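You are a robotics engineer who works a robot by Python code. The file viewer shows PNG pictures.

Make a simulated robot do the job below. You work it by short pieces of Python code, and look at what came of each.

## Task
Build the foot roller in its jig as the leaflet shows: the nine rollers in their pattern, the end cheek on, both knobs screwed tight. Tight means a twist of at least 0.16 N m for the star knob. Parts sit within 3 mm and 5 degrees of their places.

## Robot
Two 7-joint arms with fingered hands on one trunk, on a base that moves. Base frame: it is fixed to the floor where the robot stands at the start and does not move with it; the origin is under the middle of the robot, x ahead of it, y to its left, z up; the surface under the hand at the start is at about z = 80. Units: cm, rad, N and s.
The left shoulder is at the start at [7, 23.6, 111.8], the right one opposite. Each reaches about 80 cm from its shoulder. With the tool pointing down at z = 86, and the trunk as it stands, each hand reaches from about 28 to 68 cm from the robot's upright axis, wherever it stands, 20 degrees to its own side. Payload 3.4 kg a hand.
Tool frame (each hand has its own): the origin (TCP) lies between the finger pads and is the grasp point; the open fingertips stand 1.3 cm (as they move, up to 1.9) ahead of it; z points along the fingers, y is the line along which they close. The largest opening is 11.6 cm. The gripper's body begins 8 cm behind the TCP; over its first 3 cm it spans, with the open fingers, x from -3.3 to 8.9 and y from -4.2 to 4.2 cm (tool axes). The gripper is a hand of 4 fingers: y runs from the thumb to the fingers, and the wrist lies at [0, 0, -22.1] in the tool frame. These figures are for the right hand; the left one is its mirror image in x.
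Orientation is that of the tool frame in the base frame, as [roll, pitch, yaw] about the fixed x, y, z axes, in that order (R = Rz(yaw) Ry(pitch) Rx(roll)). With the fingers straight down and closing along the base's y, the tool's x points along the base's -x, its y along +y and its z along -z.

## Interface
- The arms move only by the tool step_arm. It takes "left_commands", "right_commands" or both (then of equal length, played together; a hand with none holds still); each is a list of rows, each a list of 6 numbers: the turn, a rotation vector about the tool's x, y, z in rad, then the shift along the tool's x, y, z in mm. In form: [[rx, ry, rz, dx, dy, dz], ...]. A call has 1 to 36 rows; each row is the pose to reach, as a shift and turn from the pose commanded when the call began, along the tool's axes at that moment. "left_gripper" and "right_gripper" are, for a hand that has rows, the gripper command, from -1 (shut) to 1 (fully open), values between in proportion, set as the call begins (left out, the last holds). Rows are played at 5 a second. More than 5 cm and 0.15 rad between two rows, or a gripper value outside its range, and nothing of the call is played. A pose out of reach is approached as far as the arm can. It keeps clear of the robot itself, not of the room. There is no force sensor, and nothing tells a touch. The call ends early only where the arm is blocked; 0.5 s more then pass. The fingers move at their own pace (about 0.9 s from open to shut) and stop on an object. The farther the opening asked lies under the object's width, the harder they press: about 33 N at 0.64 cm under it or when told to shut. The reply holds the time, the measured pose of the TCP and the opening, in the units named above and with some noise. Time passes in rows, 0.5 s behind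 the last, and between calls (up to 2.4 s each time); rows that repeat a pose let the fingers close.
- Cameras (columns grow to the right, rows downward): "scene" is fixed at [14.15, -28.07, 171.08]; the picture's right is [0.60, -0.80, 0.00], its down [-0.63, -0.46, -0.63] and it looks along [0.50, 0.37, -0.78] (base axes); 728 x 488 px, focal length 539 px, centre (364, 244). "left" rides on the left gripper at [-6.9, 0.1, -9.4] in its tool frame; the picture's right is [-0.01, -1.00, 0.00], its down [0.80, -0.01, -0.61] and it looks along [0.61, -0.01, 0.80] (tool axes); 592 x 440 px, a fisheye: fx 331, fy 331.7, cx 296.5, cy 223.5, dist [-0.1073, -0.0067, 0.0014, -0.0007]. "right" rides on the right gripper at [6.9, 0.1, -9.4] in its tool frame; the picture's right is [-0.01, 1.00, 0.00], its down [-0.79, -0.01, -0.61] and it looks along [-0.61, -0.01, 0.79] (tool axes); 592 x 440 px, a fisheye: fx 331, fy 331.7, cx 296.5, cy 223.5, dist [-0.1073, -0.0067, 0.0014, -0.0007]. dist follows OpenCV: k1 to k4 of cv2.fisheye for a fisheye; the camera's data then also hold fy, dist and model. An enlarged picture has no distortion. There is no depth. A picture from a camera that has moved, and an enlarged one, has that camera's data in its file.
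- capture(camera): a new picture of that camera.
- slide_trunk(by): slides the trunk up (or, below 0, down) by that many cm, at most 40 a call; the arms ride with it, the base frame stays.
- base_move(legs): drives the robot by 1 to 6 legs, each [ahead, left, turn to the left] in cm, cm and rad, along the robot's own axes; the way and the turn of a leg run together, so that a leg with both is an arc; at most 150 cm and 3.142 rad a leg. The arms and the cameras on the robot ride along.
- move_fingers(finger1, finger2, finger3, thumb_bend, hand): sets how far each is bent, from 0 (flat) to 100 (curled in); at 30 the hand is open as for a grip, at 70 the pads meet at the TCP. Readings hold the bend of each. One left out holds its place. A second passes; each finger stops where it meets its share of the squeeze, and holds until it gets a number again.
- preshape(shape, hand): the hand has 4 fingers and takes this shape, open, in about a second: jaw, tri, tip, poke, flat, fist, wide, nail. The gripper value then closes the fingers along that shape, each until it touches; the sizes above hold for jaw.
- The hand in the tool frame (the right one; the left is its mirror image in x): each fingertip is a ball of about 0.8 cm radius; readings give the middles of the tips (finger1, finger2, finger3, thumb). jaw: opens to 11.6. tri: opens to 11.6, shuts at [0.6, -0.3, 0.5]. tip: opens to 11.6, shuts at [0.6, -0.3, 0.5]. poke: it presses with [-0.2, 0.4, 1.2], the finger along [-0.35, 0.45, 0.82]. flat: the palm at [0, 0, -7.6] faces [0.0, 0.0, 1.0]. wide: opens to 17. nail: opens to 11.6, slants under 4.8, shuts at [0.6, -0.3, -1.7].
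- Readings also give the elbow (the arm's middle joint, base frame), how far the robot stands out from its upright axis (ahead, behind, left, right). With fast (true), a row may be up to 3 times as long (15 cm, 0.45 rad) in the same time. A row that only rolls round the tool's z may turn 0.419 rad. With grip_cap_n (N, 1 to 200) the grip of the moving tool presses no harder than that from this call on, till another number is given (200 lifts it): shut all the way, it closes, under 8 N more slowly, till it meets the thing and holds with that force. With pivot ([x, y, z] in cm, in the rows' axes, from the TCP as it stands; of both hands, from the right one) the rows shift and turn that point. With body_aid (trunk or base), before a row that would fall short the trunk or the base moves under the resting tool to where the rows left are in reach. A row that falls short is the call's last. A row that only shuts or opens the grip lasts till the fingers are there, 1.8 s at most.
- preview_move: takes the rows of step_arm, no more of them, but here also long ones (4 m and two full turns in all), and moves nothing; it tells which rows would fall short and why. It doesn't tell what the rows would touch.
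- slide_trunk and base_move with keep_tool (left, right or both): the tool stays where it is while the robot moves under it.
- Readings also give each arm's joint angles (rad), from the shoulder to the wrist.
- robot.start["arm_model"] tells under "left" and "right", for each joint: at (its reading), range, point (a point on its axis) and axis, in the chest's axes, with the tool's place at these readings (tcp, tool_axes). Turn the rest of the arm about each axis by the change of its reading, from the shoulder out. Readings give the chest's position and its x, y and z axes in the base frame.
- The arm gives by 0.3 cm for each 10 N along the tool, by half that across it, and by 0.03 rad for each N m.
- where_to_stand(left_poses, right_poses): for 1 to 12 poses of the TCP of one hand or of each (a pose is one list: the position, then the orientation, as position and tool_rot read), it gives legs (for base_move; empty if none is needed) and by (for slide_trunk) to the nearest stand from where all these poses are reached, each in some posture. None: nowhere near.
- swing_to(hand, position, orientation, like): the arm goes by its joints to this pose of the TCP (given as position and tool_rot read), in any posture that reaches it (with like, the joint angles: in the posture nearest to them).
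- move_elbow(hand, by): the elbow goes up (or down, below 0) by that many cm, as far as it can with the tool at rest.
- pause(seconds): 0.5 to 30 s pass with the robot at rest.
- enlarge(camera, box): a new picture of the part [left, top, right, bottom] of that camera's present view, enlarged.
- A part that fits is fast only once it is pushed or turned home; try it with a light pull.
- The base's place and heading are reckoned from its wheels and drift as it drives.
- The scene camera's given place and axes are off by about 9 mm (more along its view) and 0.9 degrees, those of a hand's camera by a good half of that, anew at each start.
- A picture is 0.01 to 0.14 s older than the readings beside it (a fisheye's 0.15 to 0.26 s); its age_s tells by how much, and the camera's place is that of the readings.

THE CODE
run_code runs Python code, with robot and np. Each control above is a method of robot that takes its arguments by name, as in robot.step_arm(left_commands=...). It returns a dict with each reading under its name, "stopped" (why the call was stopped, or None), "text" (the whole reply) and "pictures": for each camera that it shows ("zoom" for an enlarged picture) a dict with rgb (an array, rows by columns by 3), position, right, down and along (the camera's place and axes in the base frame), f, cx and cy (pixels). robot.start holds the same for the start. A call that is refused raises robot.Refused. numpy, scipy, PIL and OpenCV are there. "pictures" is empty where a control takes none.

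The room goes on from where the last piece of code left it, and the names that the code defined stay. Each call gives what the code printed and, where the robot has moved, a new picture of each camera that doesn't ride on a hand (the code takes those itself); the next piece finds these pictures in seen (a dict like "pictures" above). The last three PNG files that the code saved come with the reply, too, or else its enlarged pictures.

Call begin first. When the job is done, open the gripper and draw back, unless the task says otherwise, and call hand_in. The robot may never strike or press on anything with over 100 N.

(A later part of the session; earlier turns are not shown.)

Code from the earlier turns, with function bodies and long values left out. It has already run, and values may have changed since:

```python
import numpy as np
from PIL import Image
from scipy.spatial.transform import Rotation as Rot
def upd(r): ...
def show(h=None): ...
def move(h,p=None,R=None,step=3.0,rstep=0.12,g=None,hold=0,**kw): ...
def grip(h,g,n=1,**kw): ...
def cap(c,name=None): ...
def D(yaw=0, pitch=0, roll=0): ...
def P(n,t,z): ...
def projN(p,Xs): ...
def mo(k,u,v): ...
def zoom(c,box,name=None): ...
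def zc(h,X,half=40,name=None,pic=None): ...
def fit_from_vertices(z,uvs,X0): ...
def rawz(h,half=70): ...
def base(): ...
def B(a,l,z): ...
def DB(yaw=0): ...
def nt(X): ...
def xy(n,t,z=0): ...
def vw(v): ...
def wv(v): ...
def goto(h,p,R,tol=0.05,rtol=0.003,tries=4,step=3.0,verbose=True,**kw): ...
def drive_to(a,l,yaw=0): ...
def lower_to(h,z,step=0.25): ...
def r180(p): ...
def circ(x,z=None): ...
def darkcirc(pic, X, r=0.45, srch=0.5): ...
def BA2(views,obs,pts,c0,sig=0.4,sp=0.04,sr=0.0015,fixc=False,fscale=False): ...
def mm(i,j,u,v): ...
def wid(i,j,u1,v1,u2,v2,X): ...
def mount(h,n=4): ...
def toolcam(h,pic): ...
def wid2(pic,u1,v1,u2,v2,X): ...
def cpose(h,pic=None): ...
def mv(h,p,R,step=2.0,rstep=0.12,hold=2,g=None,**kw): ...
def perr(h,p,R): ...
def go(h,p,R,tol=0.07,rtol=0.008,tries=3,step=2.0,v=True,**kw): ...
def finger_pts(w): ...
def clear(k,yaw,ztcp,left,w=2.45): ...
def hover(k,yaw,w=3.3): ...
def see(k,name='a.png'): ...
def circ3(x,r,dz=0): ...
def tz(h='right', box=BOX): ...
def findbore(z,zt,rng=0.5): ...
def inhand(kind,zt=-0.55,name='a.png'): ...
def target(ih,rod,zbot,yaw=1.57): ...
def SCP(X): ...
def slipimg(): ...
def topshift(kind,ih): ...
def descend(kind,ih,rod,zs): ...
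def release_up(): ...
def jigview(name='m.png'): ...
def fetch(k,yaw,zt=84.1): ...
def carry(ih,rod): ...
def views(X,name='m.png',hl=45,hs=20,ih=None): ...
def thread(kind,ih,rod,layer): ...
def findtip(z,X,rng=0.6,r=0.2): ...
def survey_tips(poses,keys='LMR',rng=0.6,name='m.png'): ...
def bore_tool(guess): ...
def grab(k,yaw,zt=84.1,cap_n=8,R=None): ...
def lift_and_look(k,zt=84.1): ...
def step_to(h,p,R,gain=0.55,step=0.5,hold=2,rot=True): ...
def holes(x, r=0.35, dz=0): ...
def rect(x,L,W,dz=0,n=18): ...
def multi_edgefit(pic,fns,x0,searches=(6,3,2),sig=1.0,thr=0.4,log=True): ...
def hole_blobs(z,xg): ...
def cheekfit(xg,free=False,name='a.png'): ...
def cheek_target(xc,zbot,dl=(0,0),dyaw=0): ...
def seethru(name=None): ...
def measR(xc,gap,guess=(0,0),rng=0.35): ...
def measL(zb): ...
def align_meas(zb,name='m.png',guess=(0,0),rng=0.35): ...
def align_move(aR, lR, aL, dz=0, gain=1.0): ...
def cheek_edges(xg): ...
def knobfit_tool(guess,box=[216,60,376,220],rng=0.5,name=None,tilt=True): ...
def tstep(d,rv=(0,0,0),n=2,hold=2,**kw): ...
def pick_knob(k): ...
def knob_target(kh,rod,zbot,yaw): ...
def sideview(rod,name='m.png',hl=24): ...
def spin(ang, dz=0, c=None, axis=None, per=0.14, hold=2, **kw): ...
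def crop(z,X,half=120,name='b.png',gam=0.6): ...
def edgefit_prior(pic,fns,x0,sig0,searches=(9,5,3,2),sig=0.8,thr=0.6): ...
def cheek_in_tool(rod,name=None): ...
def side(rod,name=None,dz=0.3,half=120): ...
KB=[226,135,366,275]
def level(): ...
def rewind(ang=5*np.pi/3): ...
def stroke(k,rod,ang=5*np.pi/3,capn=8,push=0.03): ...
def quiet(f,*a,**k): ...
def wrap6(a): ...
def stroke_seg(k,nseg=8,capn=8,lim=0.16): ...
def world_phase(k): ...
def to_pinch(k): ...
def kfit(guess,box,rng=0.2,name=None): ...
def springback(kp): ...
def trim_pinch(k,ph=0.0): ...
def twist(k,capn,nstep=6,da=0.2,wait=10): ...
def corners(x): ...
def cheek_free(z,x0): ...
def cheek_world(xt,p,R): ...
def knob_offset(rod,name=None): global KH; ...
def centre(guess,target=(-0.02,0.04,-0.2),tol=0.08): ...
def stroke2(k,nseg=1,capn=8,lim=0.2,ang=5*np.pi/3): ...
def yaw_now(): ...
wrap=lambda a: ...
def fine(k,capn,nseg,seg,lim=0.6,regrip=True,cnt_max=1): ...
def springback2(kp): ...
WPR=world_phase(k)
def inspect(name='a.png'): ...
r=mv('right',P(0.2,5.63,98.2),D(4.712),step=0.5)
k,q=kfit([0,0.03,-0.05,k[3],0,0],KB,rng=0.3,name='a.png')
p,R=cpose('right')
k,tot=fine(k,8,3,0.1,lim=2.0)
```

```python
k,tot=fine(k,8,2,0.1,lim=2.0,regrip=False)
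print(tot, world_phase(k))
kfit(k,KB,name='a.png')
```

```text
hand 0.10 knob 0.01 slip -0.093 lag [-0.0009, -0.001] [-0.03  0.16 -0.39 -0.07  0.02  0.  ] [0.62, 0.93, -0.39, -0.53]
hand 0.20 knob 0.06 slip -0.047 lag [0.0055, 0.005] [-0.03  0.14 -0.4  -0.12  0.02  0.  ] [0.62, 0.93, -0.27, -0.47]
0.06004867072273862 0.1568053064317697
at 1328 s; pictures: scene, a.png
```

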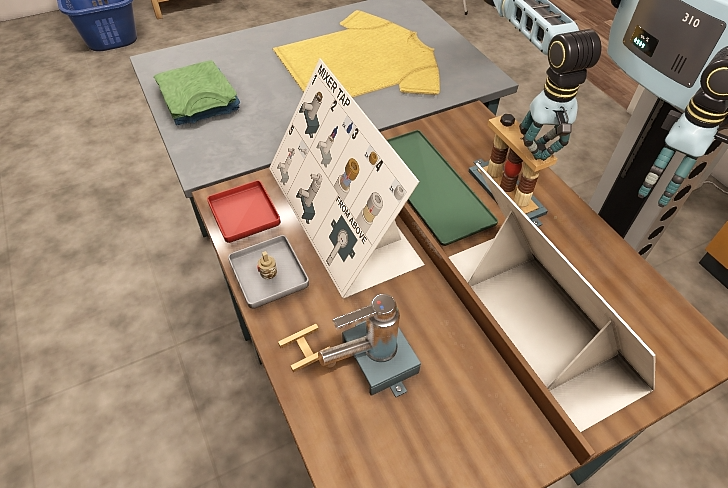

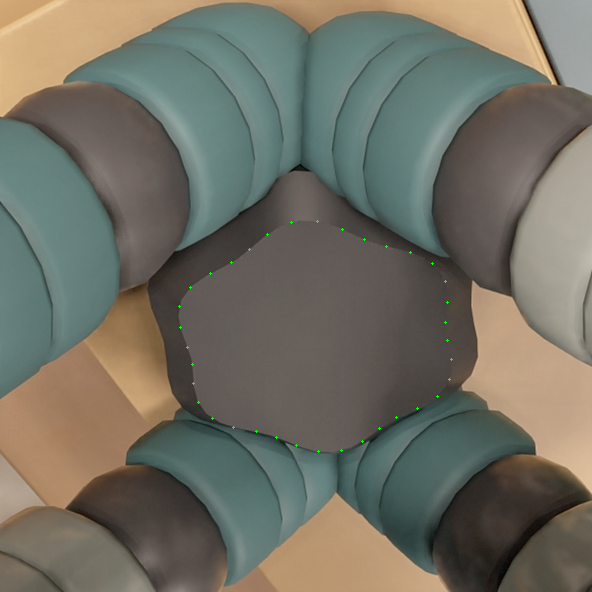

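```python
k,tot=fine(k,8,1,0.1,lim=2.0,regrip=False)
print(tot, world_phase(k))
kfit(k,KB,name='a.png')
```

```text
hand 0.10 knob 0.05 slip -0.049 lag [0.0013, 0.001] [-0.03  0.13 -0.39 -0.17  0.01 -0.  ] [0.49, 0.93, -0.18, -0.69]
0.05121633306984222 0.10639541540849617
at 1329 s; pictures: scene, a.png
```

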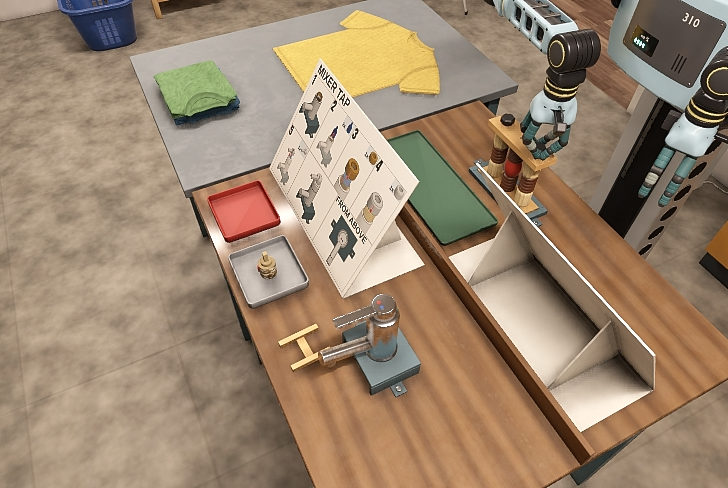

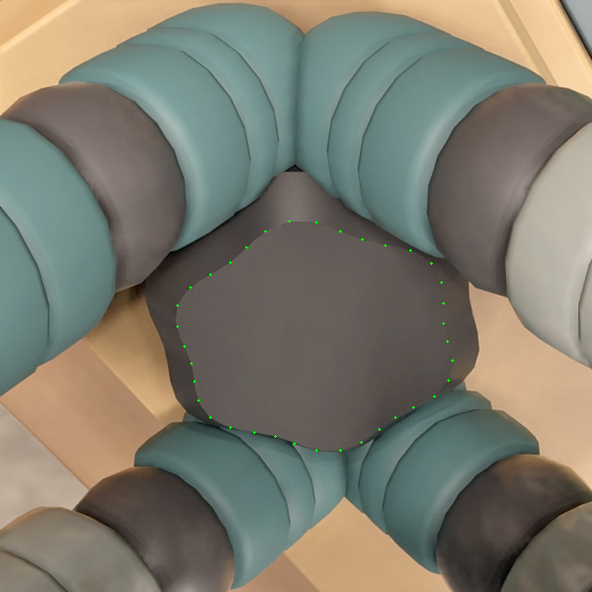

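```python
k,tot=fine(k,8,1,0.1,lim=2.0,regrip=False)
print(tot, world_phase(k))
k=springback2(k)
print(np.round(k,2), world_phase(k))
kfit(k,KB,name='a.png')
p,R=cpose('right'); print(np.round(nt(p),2), np.round(nt(p+R.apply(k[:3])),2))
```

```text
hand 0.10 knob 0.10 slip -0.003 lag [0.0038, 0.005] [-0.03  0.12 -0.39 -0.17  0.01  0.  ] [0.49, 0.93, -0.18, -0.69]
0.09666657975843998 0.01491143082661639
spring-back yaw [0.02, 0.019] dq7 0.019 knob phase change -0.015 0.9027777777777778
[ 0.07 -0.17 -0.21 -0.19  0.01 -0.  ] 0.010115432383168366
[ 0.22  5.55 97.89] [ 0.14  5.72 98.1 ]
at 1333 s; pictures: scene, a.png
```

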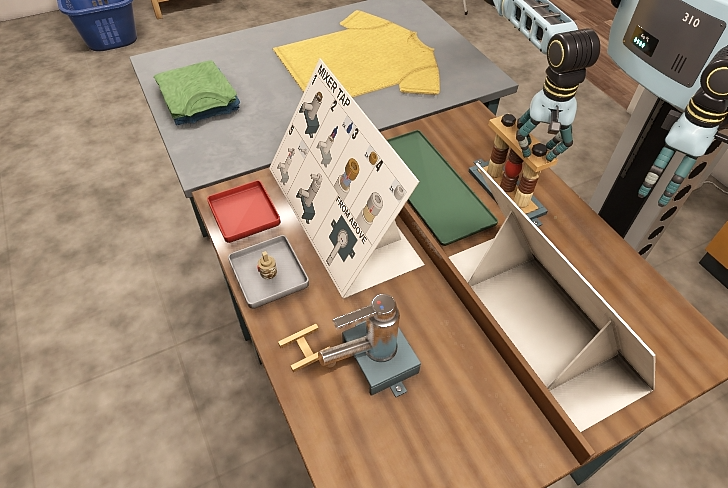

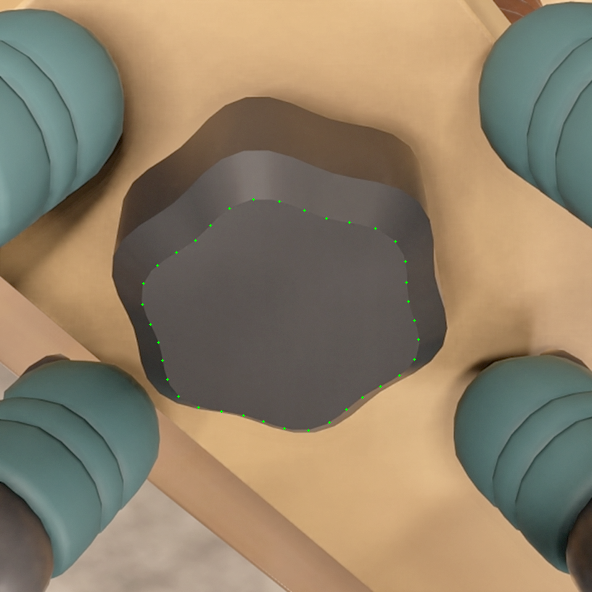

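```python
p,R=cpose('right')
r=mv('right',p+np.array([0,0,3.0]),R,step=0.8); print(r['stopped'])
r=mv('right',P(0.2,5.65,102.5),D(4.712)); print(r['stopped'])
r=mv('right',P(0.14,-5.15,102.5),D(4.712)); print(r['stopped'])
r=mv('right',P(0.14,-5.15,100.0),D(4.712),step=1.0); print(r['stopped'])
k,q=kfit([0,0,1.8],[206,100,386,280],rng=0.4,name='a.png'); print(np.round(k,2),q, world_phase(k), WPR)
p,R=cpose('right'); print(np.round(nt(p+R.apply(k[:3])),2))
```

```text
None
None
None
None
[ 0.13 -0.04  2.1   0.16  0.04 -0.08] 0.8611111111111112 0.36044705998248106 0.3726409871952222
[ 0.14 -5.05 98.1 ]
at 1339 s; pictures: scene, a.png
```

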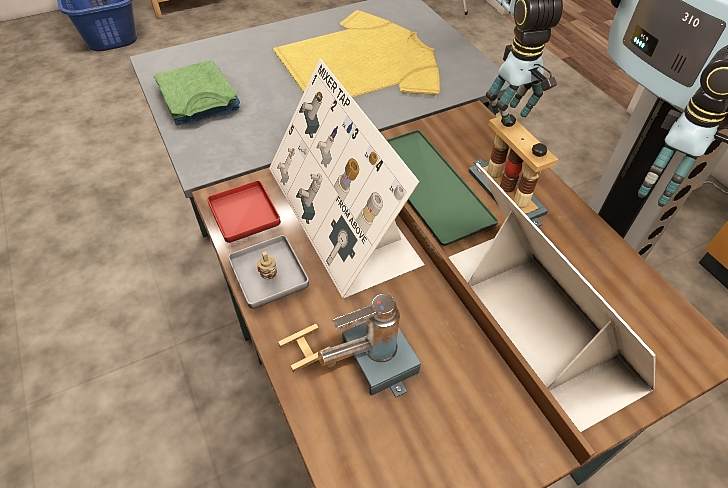

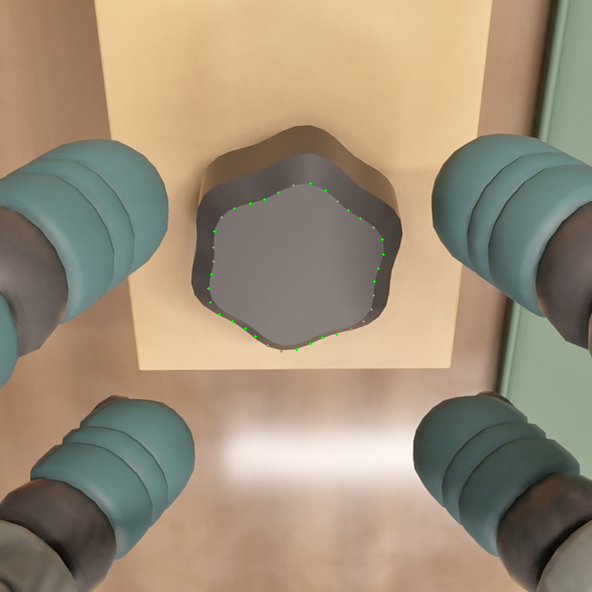

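```python
r=mv('right',P(0.1,-5.15,103.5),D(4.712)); print(r['stopped'])
r=mv('right',P(0.1,-0.5,103.5),D(4.712)); print(r['stopped'])
out=inspect('a.png'); print(out if not isinstance(out,dict) else '')
zoom('scene',[465,105,575,230],'b.png');
```

```text
None
None
[0.25 0.58]
top centre [ 0.03  0.12 95.98] up [-0.007, -0.064, 0.998] long axis [0.015, 0.998, 0.064]
(array([ 0.54,  0.29,  7.59,  0.02, -0.01,  0.07]), {'position': array([ 6.87, -0.06, -9.84]), 'right': array([-0.01,  1.  , -0.01]), 'down': array([-0.79, -0.01, -0.61]), 'along': array([-0.61,  0.  ,  0.79]), 'f': 355.8, 'cx': 297.2, 'cy': 413.5, 'age_s': 0.217, 'rgb': array([[[124, 104,  85],
        [126, 106,  87],
        [128, 107,  88],
        ...,
        [218, 202, 188],
        [217, 201, 187],
        [217, 202, 187]],

       [[126, 106,  87],
        [126, 104,  86],
        [127, 104,  87],
        ...,
        [216, 200, 186],
        [216, 201, 186],
        [216, 199, 185]],

       [[125, 104,  86],
        [126, 103,  86],
        [127, 104,  88],
        ...,
        [217, 201, 185],
        [217, 201, 186],
        [217, 201, 186]],

       ...,

       [[160, 134, 114],
        [161, 137, 117],
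        [159, 135, 115],
        ...,
        [ 97, 123, 119],
        [ 97, 124, 120],
        [ 97, 126, 121]],

       [[160, 135, 115],
        [160, 136, 116],
        [160, 136, 116],
        ...,
        [104, 127, 123],
        [ 98, 126, 121],
        [ 99, 127, 122]],

       [[160, 136, 117],
        [158, 135, 114],
        [160, 137, 116],
        ...,
        [106, 126, 122],
        [ 98, 125, 120],
        [ 98, 126, 122]]], shape=(592, 592, 3), dtype=uint8)})
at 1341 s; pictures: scene, a.png, b.png
```

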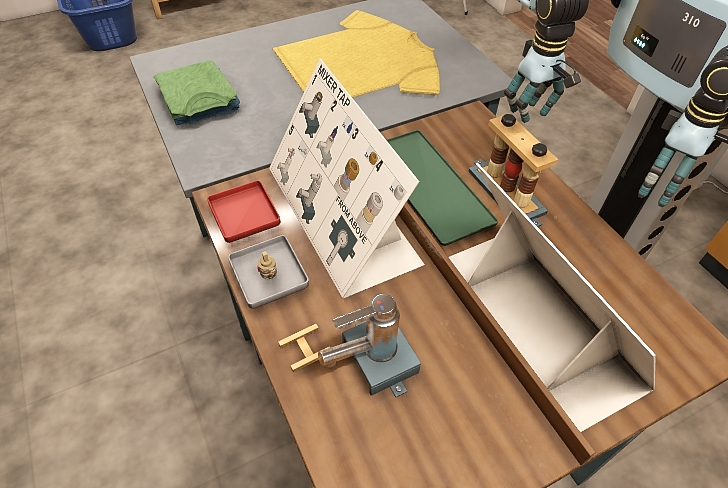

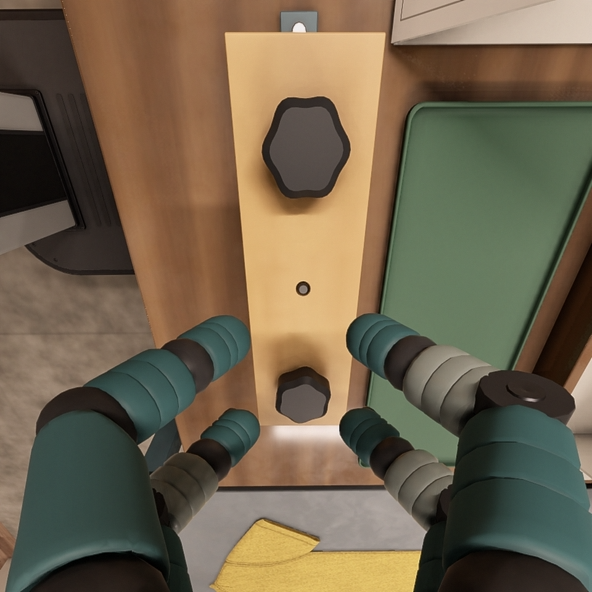

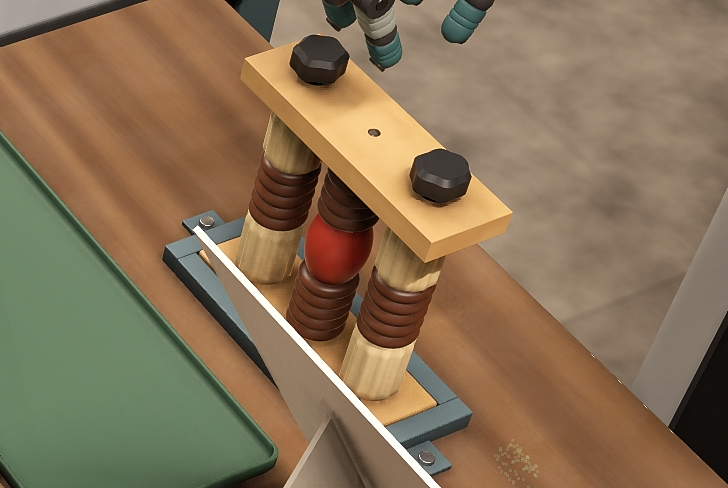

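```python
r=mv('right',P(-4,-12,108),D(4.712)); print(r['stopped'])
Rl=Rot.from_euler('xyz',[3.118,-0.228,1.781])
r=move('left',P(-12,20,100),Rl); r=mv('left',P(-11,16,97),Rl); print(r['stopped'])
cap('left','a.png');
```

```text
None
None
at 1345 s; pictures: scene, a.png
```

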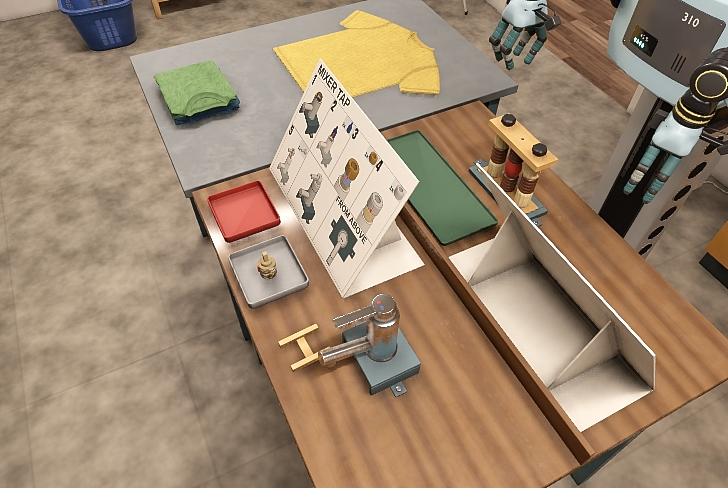

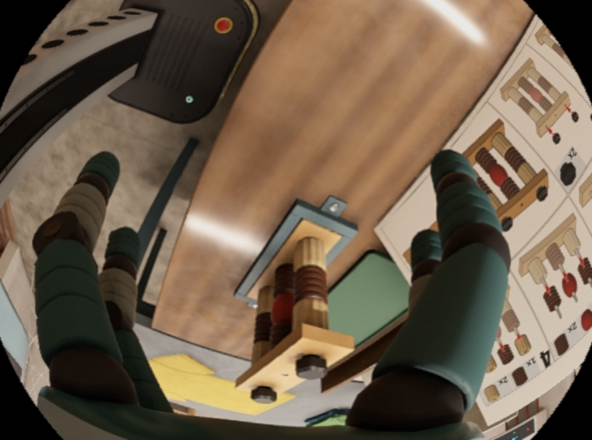

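```python
def sv(z,name): Image.fromarray(np.ascontiguousarray(z['rgb'][::-1,::-1])).save(name)
z=zoom('left',[220,180,370,330]); sv(z,'a.png')
z=zoom('left',[220,280,370,430]); sv(z,'b.png')
z=zoom('left',[440,60,590,290]); sv(z,'c.png')
```

```text
at 1345 s; pictures: a.png, b.png, c.png
```

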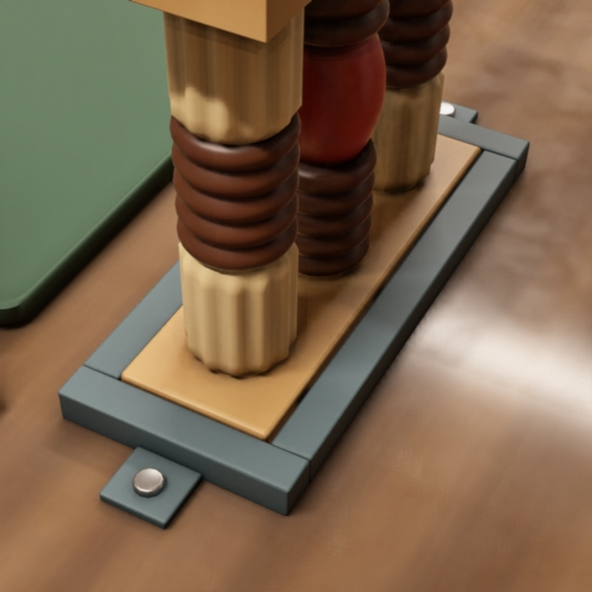

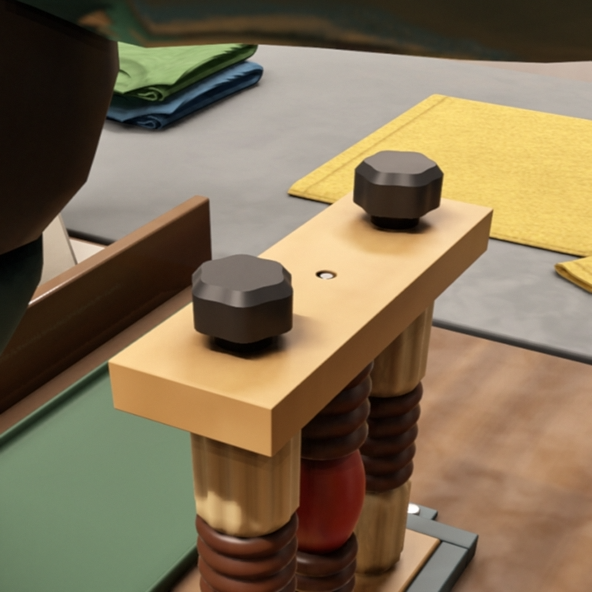

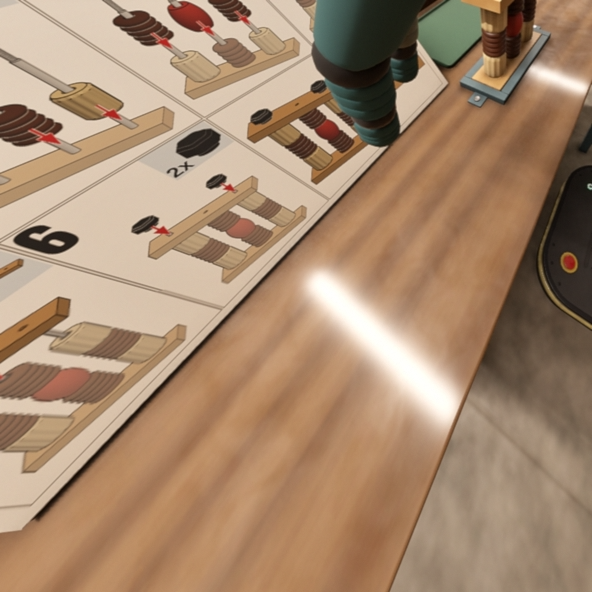

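```python
r=move('left',P(-12,22,103),Rl); print(r['stopped'])
r=mv('left',P(-11,27,108),D(2.0)); print(r['stopped'])
r=mv('right',P(-8,-22,112),D(4.712)); print(r['stopped'])
r=grip('right',1,n=6); r=grip('left',1,n=2)
r=upd(robot.pause(seconds=3))
show()
zoom('scene',[445,95,595,245],'a.png');
zoom('scene',[190,170,440,410],'b.png');
```

```text
None
None
None
left [ 91.66 -41.94 108.33] [3.142, 0.001, 1.64] w 11.55 q [1.892, 1.314, -1.37, 2.363, -1.138, 1.862, 1.548] elb [97.04, -70.42, 120.47]
right [105.63   4.95 112.01] [-3.142, -0.002, -1.926] w 11.52 q [1.873, 1.176, -1.286, 2.178, -1.129, 1.95, -2.039] elb [128.08, 21.81, 121.79]
base [129.3, -30.13, 2.781] chest [129.16, -29.67, 117.1] t 1354.5
at 1355 s; pictures: scene, a.png, b.png
```

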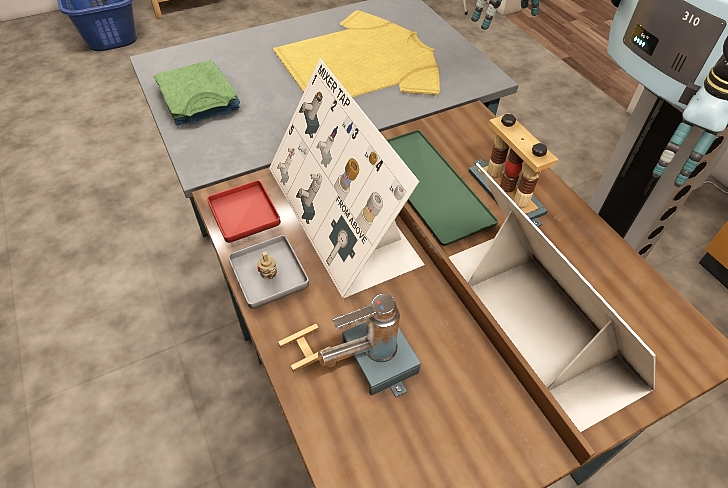

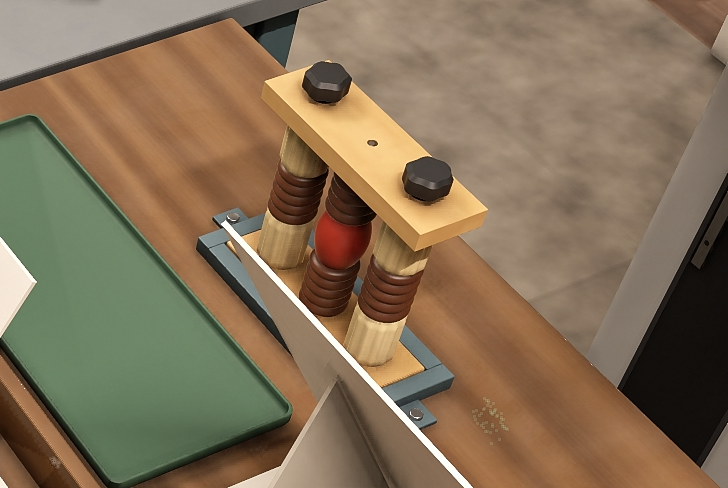

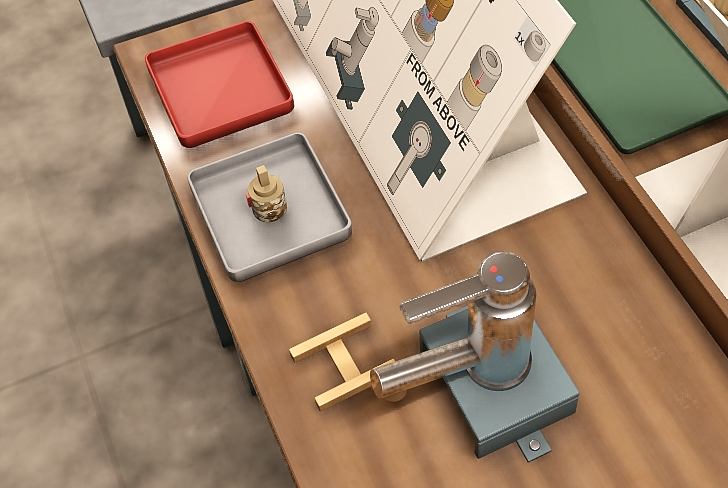

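Request:
hand_in()

```text
Handed in.
```

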